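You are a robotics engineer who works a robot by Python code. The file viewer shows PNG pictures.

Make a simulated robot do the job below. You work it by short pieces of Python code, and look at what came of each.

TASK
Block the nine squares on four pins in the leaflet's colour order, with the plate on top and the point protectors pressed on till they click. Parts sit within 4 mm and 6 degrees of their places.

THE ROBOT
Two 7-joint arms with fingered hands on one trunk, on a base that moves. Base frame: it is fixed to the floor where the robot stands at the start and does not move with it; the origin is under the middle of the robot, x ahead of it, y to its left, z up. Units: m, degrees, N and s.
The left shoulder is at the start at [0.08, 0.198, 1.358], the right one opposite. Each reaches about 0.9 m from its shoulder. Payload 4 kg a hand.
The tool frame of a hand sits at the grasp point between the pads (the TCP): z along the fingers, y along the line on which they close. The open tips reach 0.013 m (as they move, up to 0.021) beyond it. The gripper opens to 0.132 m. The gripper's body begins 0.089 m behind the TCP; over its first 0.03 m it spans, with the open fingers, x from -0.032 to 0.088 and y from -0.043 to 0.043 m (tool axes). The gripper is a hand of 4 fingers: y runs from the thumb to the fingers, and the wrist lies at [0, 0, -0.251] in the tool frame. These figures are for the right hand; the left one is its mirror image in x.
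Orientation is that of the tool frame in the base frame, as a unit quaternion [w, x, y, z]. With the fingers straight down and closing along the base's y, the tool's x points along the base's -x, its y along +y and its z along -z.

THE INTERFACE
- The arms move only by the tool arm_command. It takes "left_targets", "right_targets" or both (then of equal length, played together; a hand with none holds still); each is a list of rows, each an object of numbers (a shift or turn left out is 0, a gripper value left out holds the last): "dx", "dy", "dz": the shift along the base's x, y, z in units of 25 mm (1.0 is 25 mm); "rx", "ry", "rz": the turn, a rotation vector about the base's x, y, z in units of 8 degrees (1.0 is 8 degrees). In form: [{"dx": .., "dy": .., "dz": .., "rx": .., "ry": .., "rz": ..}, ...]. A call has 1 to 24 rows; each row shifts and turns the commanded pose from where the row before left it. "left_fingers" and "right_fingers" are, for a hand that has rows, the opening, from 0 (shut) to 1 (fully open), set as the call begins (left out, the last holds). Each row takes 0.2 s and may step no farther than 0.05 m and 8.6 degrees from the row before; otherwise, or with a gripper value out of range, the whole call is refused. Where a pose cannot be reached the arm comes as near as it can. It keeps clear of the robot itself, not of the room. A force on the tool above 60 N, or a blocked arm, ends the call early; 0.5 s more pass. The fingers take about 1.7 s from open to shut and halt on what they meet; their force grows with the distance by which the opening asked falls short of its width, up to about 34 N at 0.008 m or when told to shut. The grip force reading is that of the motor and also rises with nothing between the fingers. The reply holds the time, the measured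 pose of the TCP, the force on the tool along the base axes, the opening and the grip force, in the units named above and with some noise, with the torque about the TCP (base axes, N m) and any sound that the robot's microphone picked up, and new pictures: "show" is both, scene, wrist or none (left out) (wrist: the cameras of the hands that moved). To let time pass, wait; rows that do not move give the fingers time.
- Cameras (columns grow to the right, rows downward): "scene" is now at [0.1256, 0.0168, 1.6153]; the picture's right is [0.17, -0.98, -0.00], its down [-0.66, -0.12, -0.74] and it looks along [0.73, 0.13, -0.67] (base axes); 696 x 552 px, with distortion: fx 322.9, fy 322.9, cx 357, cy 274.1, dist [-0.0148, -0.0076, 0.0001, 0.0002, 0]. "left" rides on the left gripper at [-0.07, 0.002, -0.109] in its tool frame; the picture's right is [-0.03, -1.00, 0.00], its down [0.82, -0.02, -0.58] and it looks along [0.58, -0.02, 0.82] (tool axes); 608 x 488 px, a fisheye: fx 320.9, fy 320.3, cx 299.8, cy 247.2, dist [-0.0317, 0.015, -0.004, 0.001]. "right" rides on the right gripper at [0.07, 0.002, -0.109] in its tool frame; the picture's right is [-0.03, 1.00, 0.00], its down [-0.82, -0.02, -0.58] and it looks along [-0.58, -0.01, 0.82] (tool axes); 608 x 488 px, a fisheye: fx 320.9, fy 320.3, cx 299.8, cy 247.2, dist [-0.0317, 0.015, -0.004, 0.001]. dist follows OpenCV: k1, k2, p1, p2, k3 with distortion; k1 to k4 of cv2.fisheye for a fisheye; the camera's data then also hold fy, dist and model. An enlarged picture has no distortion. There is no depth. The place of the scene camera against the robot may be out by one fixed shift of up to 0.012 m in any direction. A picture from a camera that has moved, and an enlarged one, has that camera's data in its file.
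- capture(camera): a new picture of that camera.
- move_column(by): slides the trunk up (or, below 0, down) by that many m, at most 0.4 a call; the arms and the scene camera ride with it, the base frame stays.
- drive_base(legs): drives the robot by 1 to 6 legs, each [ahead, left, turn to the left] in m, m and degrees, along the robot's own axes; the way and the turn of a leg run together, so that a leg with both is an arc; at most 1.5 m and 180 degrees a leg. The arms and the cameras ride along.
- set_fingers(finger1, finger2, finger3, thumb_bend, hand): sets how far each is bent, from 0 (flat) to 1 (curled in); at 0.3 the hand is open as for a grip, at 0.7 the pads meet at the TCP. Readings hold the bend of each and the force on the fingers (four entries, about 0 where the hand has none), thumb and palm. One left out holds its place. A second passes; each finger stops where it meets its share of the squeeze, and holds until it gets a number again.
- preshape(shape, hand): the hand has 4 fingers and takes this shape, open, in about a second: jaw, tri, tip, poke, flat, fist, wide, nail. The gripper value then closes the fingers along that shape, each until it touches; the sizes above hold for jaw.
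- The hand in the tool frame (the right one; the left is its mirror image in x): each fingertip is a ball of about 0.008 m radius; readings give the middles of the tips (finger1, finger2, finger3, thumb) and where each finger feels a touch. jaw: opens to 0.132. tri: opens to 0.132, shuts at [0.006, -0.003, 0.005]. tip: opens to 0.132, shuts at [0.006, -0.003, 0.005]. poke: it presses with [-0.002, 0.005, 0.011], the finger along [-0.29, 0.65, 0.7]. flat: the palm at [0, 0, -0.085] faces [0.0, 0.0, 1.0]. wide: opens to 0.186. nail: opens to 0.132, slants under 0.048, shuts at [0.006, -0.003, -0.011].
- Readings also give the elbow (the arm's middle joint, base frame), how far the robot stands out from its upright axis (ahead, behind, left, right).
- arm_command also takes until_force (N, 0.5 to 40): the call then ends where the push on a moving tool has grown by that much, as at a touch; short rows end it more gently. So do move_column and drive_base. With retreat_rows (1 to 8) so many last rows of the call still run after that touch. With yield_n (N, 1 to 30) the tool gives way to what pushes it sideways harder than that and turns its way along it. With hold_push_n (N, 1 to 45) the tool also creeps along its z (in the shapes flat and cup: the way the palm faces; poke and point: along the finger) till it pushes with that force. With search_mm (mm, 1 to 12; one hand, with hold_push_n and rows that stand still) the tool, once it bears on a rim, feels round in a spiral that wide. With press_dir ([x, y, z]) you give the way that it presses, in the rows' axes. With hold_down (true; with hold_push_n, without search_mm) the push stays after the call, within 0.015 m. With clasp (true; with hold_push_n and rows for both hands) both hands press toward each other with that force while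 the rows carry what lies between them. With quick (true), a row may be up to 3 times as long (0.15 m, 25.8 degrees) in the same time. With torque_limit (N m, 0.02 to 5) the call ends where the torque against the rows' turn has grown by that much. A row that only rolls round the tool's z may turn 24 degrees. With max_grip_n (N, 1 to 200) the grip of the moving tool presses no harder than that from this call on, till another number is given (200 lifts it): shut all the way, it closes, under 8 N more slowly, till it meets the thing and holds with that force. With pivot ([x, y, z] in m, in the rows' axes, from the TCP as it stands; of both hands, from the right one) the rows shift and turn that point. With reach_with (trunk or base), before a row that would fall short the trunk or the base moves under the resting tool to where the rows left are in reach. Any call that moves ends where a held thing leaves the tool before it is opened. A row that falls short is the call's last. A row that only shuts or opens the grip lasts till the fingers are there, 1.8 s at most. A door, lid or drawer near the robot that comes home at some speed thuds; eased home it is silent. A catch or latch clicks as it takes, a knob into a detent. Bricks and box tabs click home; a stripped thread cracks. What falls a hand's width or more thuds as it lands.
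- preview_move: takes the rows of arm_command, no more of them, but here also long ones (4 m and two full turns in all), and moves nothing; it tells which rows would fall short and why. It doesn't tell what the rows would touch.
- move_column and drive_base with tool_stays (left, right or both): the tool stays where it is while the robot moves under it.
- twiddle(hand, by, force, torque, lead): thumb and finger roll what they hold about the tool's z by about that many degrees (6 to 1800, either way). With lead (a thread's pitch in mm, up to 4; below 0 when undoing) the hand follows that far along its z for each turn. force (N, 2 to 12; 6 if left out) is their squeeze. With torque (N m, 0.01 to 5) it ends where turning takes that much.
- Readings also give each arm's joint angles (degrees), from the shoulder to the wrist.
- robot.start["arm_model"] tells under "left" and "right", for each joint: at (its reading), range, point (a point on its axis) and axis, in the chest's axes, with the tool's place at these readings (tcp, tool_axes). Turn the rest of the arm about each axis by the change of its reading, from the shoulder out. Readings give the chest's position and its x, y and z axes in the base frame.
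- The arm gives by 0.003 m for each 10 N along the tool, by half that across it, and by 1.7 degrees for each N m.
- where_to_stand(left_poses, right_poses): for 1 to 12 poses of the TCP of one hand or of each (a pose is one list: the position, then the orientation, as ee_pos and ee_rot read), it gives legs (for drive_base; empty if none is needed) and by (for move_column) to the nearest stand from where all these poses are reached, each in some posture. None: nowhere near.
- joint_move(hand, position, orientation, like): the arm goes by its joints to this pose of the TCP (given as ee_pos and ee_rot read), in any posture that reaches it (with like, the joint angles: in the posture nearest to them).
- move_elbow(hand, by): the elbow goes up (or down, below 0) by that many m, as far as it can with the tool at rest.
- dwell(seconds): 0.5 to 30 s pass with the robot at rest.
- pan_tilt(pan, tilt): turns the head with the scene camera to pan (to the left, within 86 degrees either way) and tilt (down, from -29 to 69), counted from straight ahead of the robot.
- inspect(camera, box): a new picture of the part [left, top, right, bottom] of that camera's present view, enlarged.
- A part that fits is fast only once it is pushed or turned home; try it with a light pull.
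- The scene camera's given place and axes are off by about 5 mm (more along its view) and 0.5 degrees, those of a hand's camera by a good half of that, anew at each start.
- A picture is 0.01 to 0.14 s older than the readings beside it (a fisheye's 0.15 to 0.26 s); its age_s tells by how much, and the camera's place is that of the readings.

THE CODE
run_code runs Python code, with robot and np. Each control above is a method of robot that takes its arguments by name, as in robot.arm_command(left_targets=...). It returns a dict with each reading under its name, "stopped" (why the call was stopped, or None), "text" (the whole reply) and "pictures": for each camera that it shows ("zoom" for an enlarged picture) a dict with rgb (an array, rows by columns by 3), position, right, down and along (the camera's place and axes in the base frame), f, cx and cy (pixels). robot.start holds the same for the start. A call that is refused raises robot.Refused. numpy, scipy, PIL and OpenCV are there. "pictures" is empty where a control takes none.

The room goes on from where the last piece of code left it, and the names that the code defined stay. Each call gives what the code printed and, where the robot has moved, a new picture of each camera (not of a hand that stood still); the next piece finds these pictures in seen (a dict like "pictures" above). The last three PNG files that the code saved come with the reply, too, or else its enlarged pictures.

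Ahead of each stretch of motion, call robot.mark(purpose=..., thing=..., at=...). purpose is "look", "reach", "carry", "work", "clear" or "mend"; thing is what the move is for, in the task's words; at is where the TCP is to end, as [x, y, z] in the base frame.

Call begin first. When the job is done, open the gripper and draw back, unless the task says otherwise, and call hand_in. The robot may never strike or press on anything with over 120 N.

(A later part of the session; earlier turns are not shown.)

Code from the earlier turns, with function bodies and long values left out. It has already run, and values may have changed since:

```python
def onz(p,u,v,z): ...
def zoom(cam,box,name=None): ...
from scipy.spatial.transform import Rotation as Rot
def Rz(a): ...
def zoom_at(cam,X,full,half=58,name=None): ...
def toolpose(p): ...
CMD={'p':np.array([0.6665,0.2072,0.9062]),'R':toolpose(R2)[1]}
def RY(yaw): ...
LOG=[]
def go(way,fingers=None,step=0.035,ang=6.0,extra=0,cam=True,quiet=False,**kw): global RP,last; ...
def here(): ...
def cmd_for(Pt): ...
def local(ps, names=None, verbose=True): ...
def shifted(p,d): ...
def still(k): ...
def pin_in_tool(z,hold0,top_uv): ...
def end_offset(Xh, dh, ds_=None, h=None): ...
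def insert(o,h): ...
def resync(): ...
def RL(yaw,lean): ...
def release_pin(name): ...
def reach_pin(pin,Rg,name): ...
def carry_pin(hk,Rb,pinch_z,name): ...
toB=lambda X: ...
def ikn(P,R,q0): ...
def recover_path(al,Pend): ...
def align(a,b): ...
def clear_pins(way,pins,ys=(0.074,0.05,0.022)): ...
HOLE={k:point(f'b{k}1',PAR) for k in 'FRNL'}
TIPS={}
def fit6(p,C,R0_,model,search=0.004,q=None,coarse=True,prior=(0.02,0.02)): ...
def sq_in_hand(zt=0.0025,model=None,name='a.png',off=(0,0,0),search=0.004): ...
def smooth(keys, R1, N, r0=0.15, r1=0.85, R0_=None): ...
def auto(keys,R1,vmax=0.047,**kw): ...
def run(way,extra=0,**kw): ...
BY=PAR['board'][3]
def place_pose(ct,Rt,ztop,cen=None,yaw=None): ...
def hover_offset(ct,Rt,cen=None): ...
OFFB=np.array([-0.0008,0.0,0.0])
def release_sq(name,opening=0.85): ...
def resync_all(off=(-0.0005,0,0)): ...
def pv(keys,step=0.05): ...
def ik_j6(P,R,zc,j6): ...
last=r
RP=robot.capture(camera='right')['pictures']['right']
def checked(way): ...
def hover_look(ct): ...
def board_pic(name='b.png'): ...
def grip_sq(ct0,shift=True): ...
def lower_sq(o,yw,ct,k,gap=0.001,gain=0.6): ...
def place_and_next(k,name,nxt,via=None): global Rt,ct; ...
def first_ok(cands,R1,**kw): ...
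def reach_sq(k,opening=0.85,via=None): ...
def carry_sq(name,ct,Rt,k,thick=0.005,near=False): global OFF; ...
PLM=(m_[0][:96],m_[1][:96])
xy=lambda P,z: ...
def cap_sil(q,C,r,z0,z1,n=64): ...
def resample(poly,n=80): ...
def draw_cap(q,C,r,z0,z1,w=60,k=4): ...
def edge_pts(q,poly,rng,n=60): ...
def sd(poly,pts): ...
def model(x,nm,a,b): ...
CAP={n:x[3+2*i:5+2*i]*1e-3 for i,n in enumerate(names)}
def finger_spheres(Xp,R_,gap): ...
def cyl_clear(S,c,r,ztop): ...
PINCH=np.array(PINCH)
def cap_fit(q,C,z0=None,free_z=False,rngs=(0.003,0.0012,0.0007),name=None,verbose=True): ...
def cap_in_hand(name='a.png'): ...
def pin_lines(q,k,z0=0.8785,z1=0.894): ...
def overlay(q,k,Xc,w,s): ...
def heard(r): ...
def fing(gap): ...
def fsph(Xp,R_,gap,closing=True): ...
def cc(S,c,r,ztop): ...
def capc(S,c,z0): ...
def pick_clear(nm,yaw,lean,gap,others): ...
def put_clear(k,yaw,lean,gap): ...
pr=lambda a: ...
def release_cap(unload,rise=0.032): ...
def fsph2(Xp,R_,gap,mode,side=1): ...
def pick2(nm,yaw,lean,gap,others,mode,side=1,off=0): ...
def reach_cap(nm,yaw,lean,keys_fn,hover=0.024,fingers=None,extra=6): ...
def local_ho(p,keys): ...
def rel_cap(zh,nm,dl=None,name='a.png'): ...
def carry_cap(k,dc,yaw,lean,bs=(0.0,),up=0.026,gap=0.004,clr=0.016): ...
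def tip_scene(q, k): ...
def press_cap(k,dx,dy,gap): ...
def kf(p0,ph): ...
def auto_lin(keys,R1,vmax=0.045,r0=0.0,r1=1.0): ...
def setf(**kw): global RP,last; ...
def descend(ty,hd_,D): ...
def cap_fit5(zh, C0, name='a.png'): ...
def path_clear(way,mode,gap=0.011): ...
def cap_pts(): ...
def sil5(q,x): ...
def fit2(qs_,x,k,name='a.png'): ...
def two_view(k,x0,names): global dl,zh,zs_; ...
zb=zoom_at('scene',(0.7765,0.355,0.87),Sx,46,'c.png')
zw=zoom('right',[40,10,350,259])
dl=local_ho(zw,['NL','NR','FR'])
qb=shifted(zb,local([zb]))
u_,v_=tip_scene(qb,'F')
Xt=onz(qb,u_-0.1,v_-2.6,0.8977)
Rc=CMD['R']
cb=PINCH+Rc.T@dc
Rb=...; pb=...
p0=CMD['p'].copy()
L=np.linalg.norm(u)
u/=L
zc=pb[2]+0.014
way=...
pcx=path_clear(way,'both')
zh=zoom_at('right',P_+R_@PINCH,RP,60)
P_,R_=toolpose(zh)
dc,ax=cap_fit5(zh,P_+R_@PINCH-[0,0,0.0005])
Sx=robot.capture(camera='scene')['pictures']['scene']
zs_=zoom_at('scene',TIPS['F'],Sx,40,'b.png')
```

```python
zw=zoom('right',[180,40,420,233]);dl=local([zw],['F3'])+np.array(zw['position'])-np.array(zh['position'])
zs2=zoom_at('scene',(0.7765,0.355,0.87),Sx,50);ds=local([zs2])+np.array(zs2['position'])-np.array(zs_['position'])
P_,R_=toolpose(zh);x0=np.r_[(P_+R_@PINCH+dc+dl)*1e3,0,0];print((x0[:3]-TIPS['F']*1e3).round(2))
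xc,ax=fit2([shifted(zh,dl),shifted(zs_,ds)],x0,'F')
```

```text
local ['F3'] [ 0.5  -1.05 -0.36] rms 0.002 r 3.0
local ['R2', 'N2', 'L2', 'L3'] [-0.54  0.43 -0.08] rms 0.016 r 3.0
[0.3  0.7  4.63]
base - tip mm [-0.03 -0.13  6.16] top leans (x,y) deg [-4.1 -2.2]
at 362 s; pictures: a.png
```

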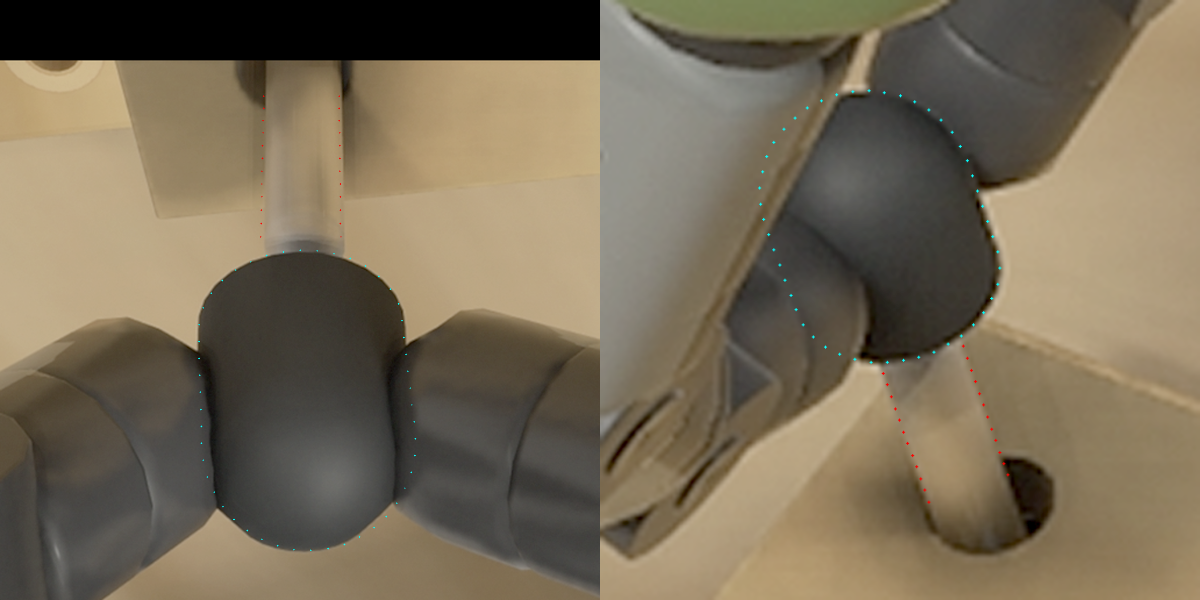

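```python
r=press_cap('F',-0.1,-0.4,5.6)
Sx=robot.capture(camera='scene')['pictures']['scene'];zs_=zoom_at('scene',TIPS['F'],Sx,40,'b.png')
```

```text
stopped: stopped in row 7 (right hand): the force on the tool changed by as much as was asked; the commanded pose now lies on the row's line, as far along as the tool got t 364.7 rows 7
  tcp(cam) [0.8329 0.3941 0.9105] read [0.8318, 0.3935, 0.9112] cmd [0.8314 0.3932 0.9054] rot err [0.07 0.13 0.29]
  F [0.0, 0.6, 1.9] M [-0.03, 0.01, -0.03] w 0.0073 grip 14.2 ff [12.8, 0.0, 0.0, 0.1, 12.7, 0.0]
  tips [[0.0177, 0.0128, 0.0036], [-0.0179, 0.0061, 0.0033], [-0.0193, -0.0043, 0.004], [0.0186, -0.0122, 0.0042]] q [-8.7, 28.5, 15.2, 67.2, 156.1, 106.2, 34.8] chest z 1.3086
  > right_touch: [[0.0178, 0.007, 0.0037], -, -, [0.0177, -0.0069, 0.0037]]
  > right joints allow a turn about the tool's z of: [130.0, -210.0]
  > heard: snap
  > stopped in row 7 (right hand): the force on the tool changed by as much as was asked; the commanded pose now lies on the row's line, as far along as the tool got
  moved mm (cam) [  1.3  -0.2 -15.5] (read) [  1.1  -1.2 -15.4]
resync: measured-cmd [0.9 0.7 5.5]
cap [826.84 381.69 888.68] n 80 inl 61
cap base minus pinch, world mm [ 0.24  0.59 -9.55] along tool y -0.01 along heading 0.64
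cap base - tip mm [ 0.86  1.15 -8.82] ['heard: snap']
at 365 s; pictures: scene, right, a.png, b.png
```

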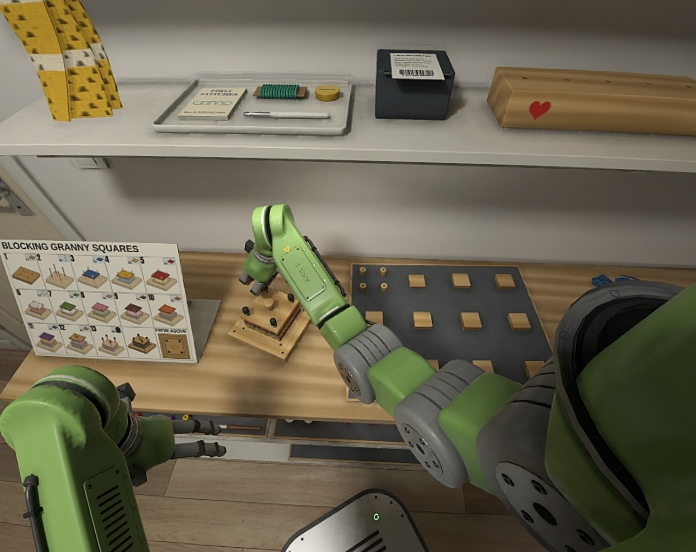

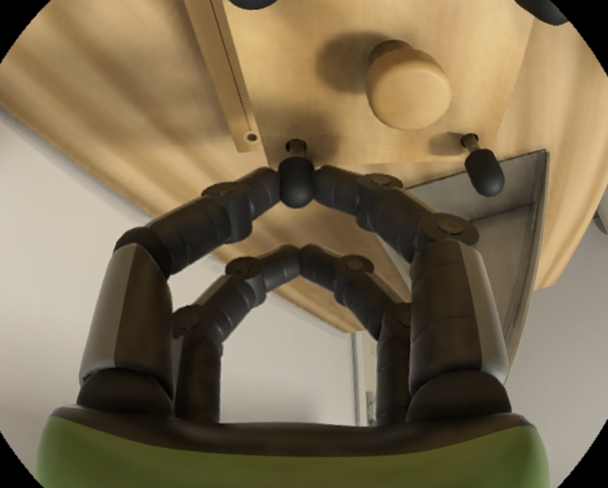

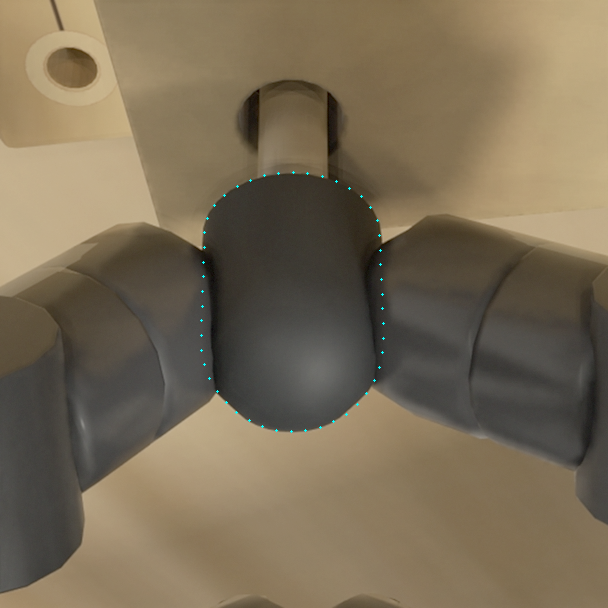

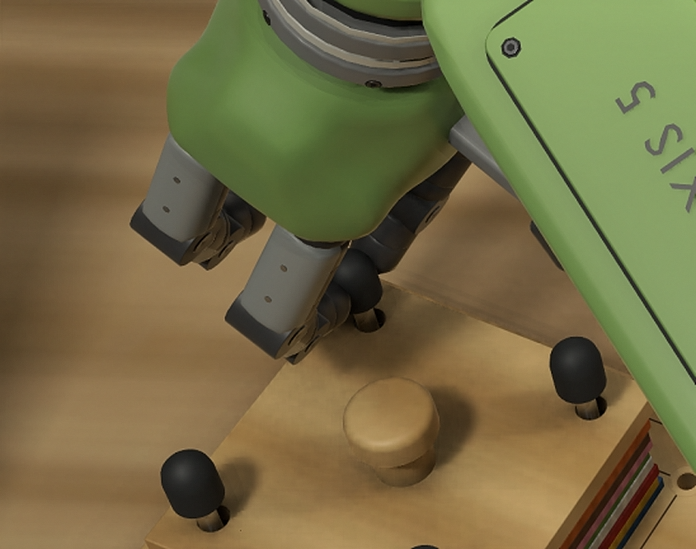

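```python
CMD['p'][2]-=0.0012
release_cap(0.0,rise=0.04)
p0=CMD['p'].copy();pe=np.array([0.80,0.12,0.955])
robot.mark(purpose='clear',thing='point protector',at=list(map(float,pe)))
way=checked(auto_lin([xy((p0+pe)/2+[0.01,0,0],0.955),pe],RL(55,18),r0=0.35))
print(path_clear(way,'open',0.08))
r=run(way,fingers=1.0,extra=3)
Sx=robot.capture(camera='scene')['pictures']['scene'];zb=zoom_at('scene',(0.7765,0.355,0.865),Sx,46,'a.png')
zl=zoom('scene',[0,232,200,372],'b.png')
zh=zoom_at('right',(0.7765,0.355,0.86),RP,90,'c.png')
```

```text
released None 0.024 [0.8316, 0.3928, 0.9494] []
rows 9
[30, 24, 26, 32, 49, 62, 88, 113, 127]
stopped: None t 369.7 rows 12
  tcp(cam) [0.8006 0.1203 0.9559] read [0.801, 0.1208, 0.9561] cmd [0.8   0.12  0.955] rot err [0.05 0.19 0.29]
  F [0.4, 0.0, 0.2] M [0.0, -0.01, 0.02] w 0.1308 grip 0.1 ff [0.0, 0.0, 0.0, 0.1, 0.0, 0.0]
  tips [[0.0184, 0.0741, 0.0047], [-0.018, 0.0738, 0.0051], [-0.0181, -0.073, 0.0049], [0.0177, -0.0743, 0.0053]] q [15.8, -8.2, 45.6, 91.8, 128.6, 151.7, -3.5] chest z 1.3086
  > right_mean force: [0.02, -0.07, -0.08]
  > right joints allow a turn about the tool's z of: [180.0, -180.0]
at 370 s; pictures: scene, right, a.png, b.png, c.png
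```

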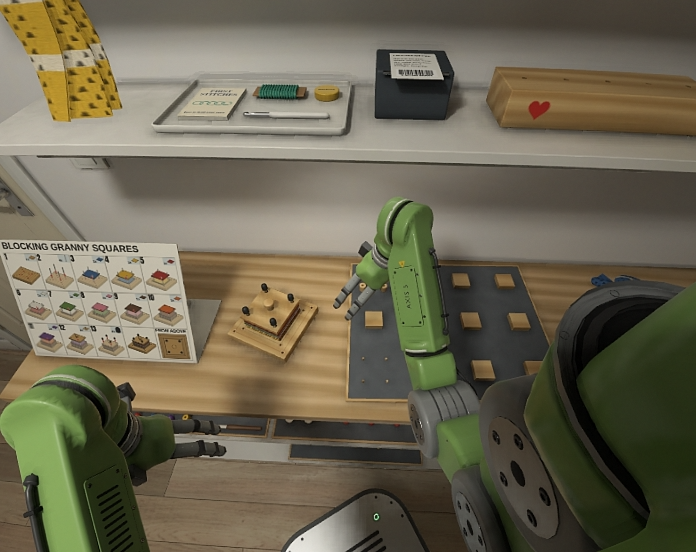

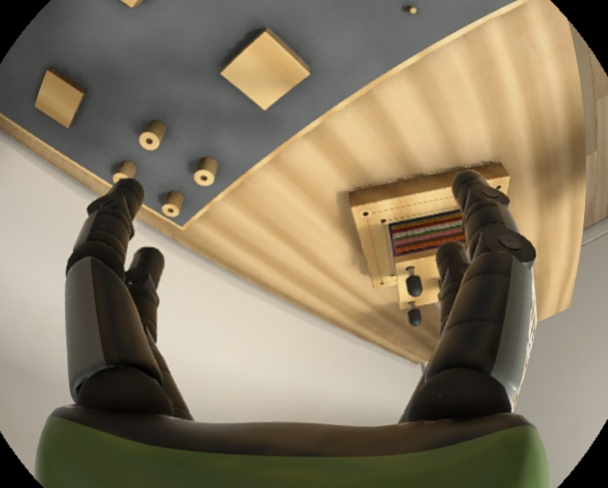

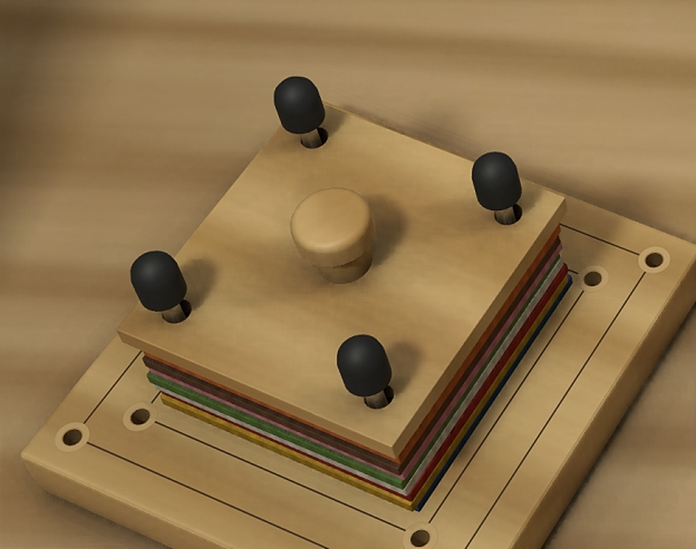

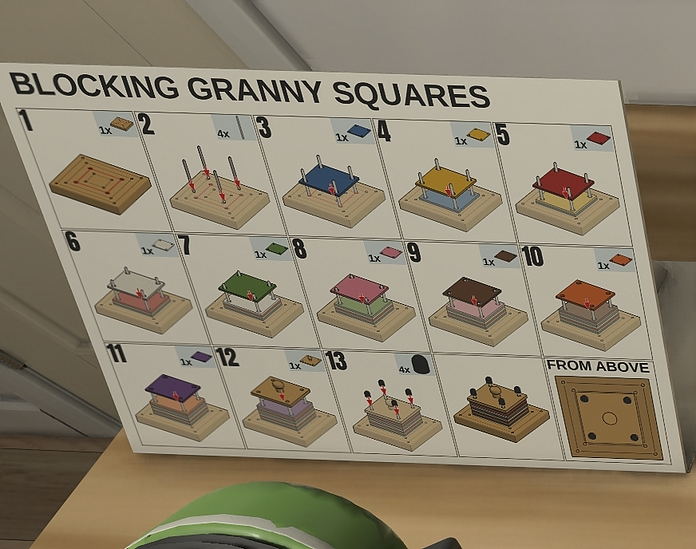

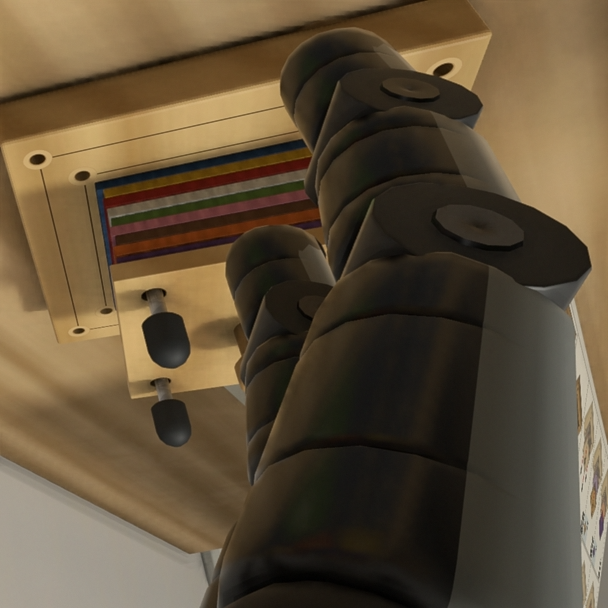

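```python
qb=shifted(zb,local([zb]))
for k in 'FRNL':
    Xc,im=cap_fit(qb,TIPS[k],z0=0.8885,rngs=(0.002,0.001,0.0007),verbose=False);v_=np.r_[HOLE[k][:2],0.8975]-qb['position'];hdir=v_[:2]/np.linalg.norm(v_[:2]);dv=Xc[:2]-np.array(HOLE[k][:2])
    print(k,'off the hole axis mm',(dv*1e3).round(2),'base z if upright',round(888.5+(dv@hdir)*(-v_[2]/np.linalg.norm(v_[:2]))*1e3,2))
c_,Rp,sc,vis=fit6(zb,np.array([0.7765,0.3553,0.8780]),Rz(BY),PLM,q=qb,search=0.002);print('plate',c_,np.degrees(Rot.from_matrix(Rp).as_rotvec()).round(2))
print([ (t_.split('\n')[0],l) for t_ in LOG for l in t_.split('\n') if 'heard' in l])
```

```text
local ['R2', 'R3', 'L2', 'L3'] [-0.28  0.63 -0.37] rms 0.017 r 3.01
F off the hole axis mm [0.24 0.07] base z if upright 888.77
R off the hole axis mm [ 0.21 -0.09] base z if upright 888.69
N off the hole axis mm [0.18 0.04] base z if upright 888.75
L off the hole axis mm [-0.25  0.05] base z if upright 888.29
plate [0.776  0.3537 0.8778] [ -0.11   0.17 -17.92]
[('clock: 292.3', 'heard: snap'), ('clock: 314.9', 'heard: snap'), ('clock: 345.4', 'heard: snap'), ('clock: 364.7', 'heard: snap')]
at 370 s; pictures: none, as the robot has not moved
```

Request:
hand_in()

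```text
Handed in.
```

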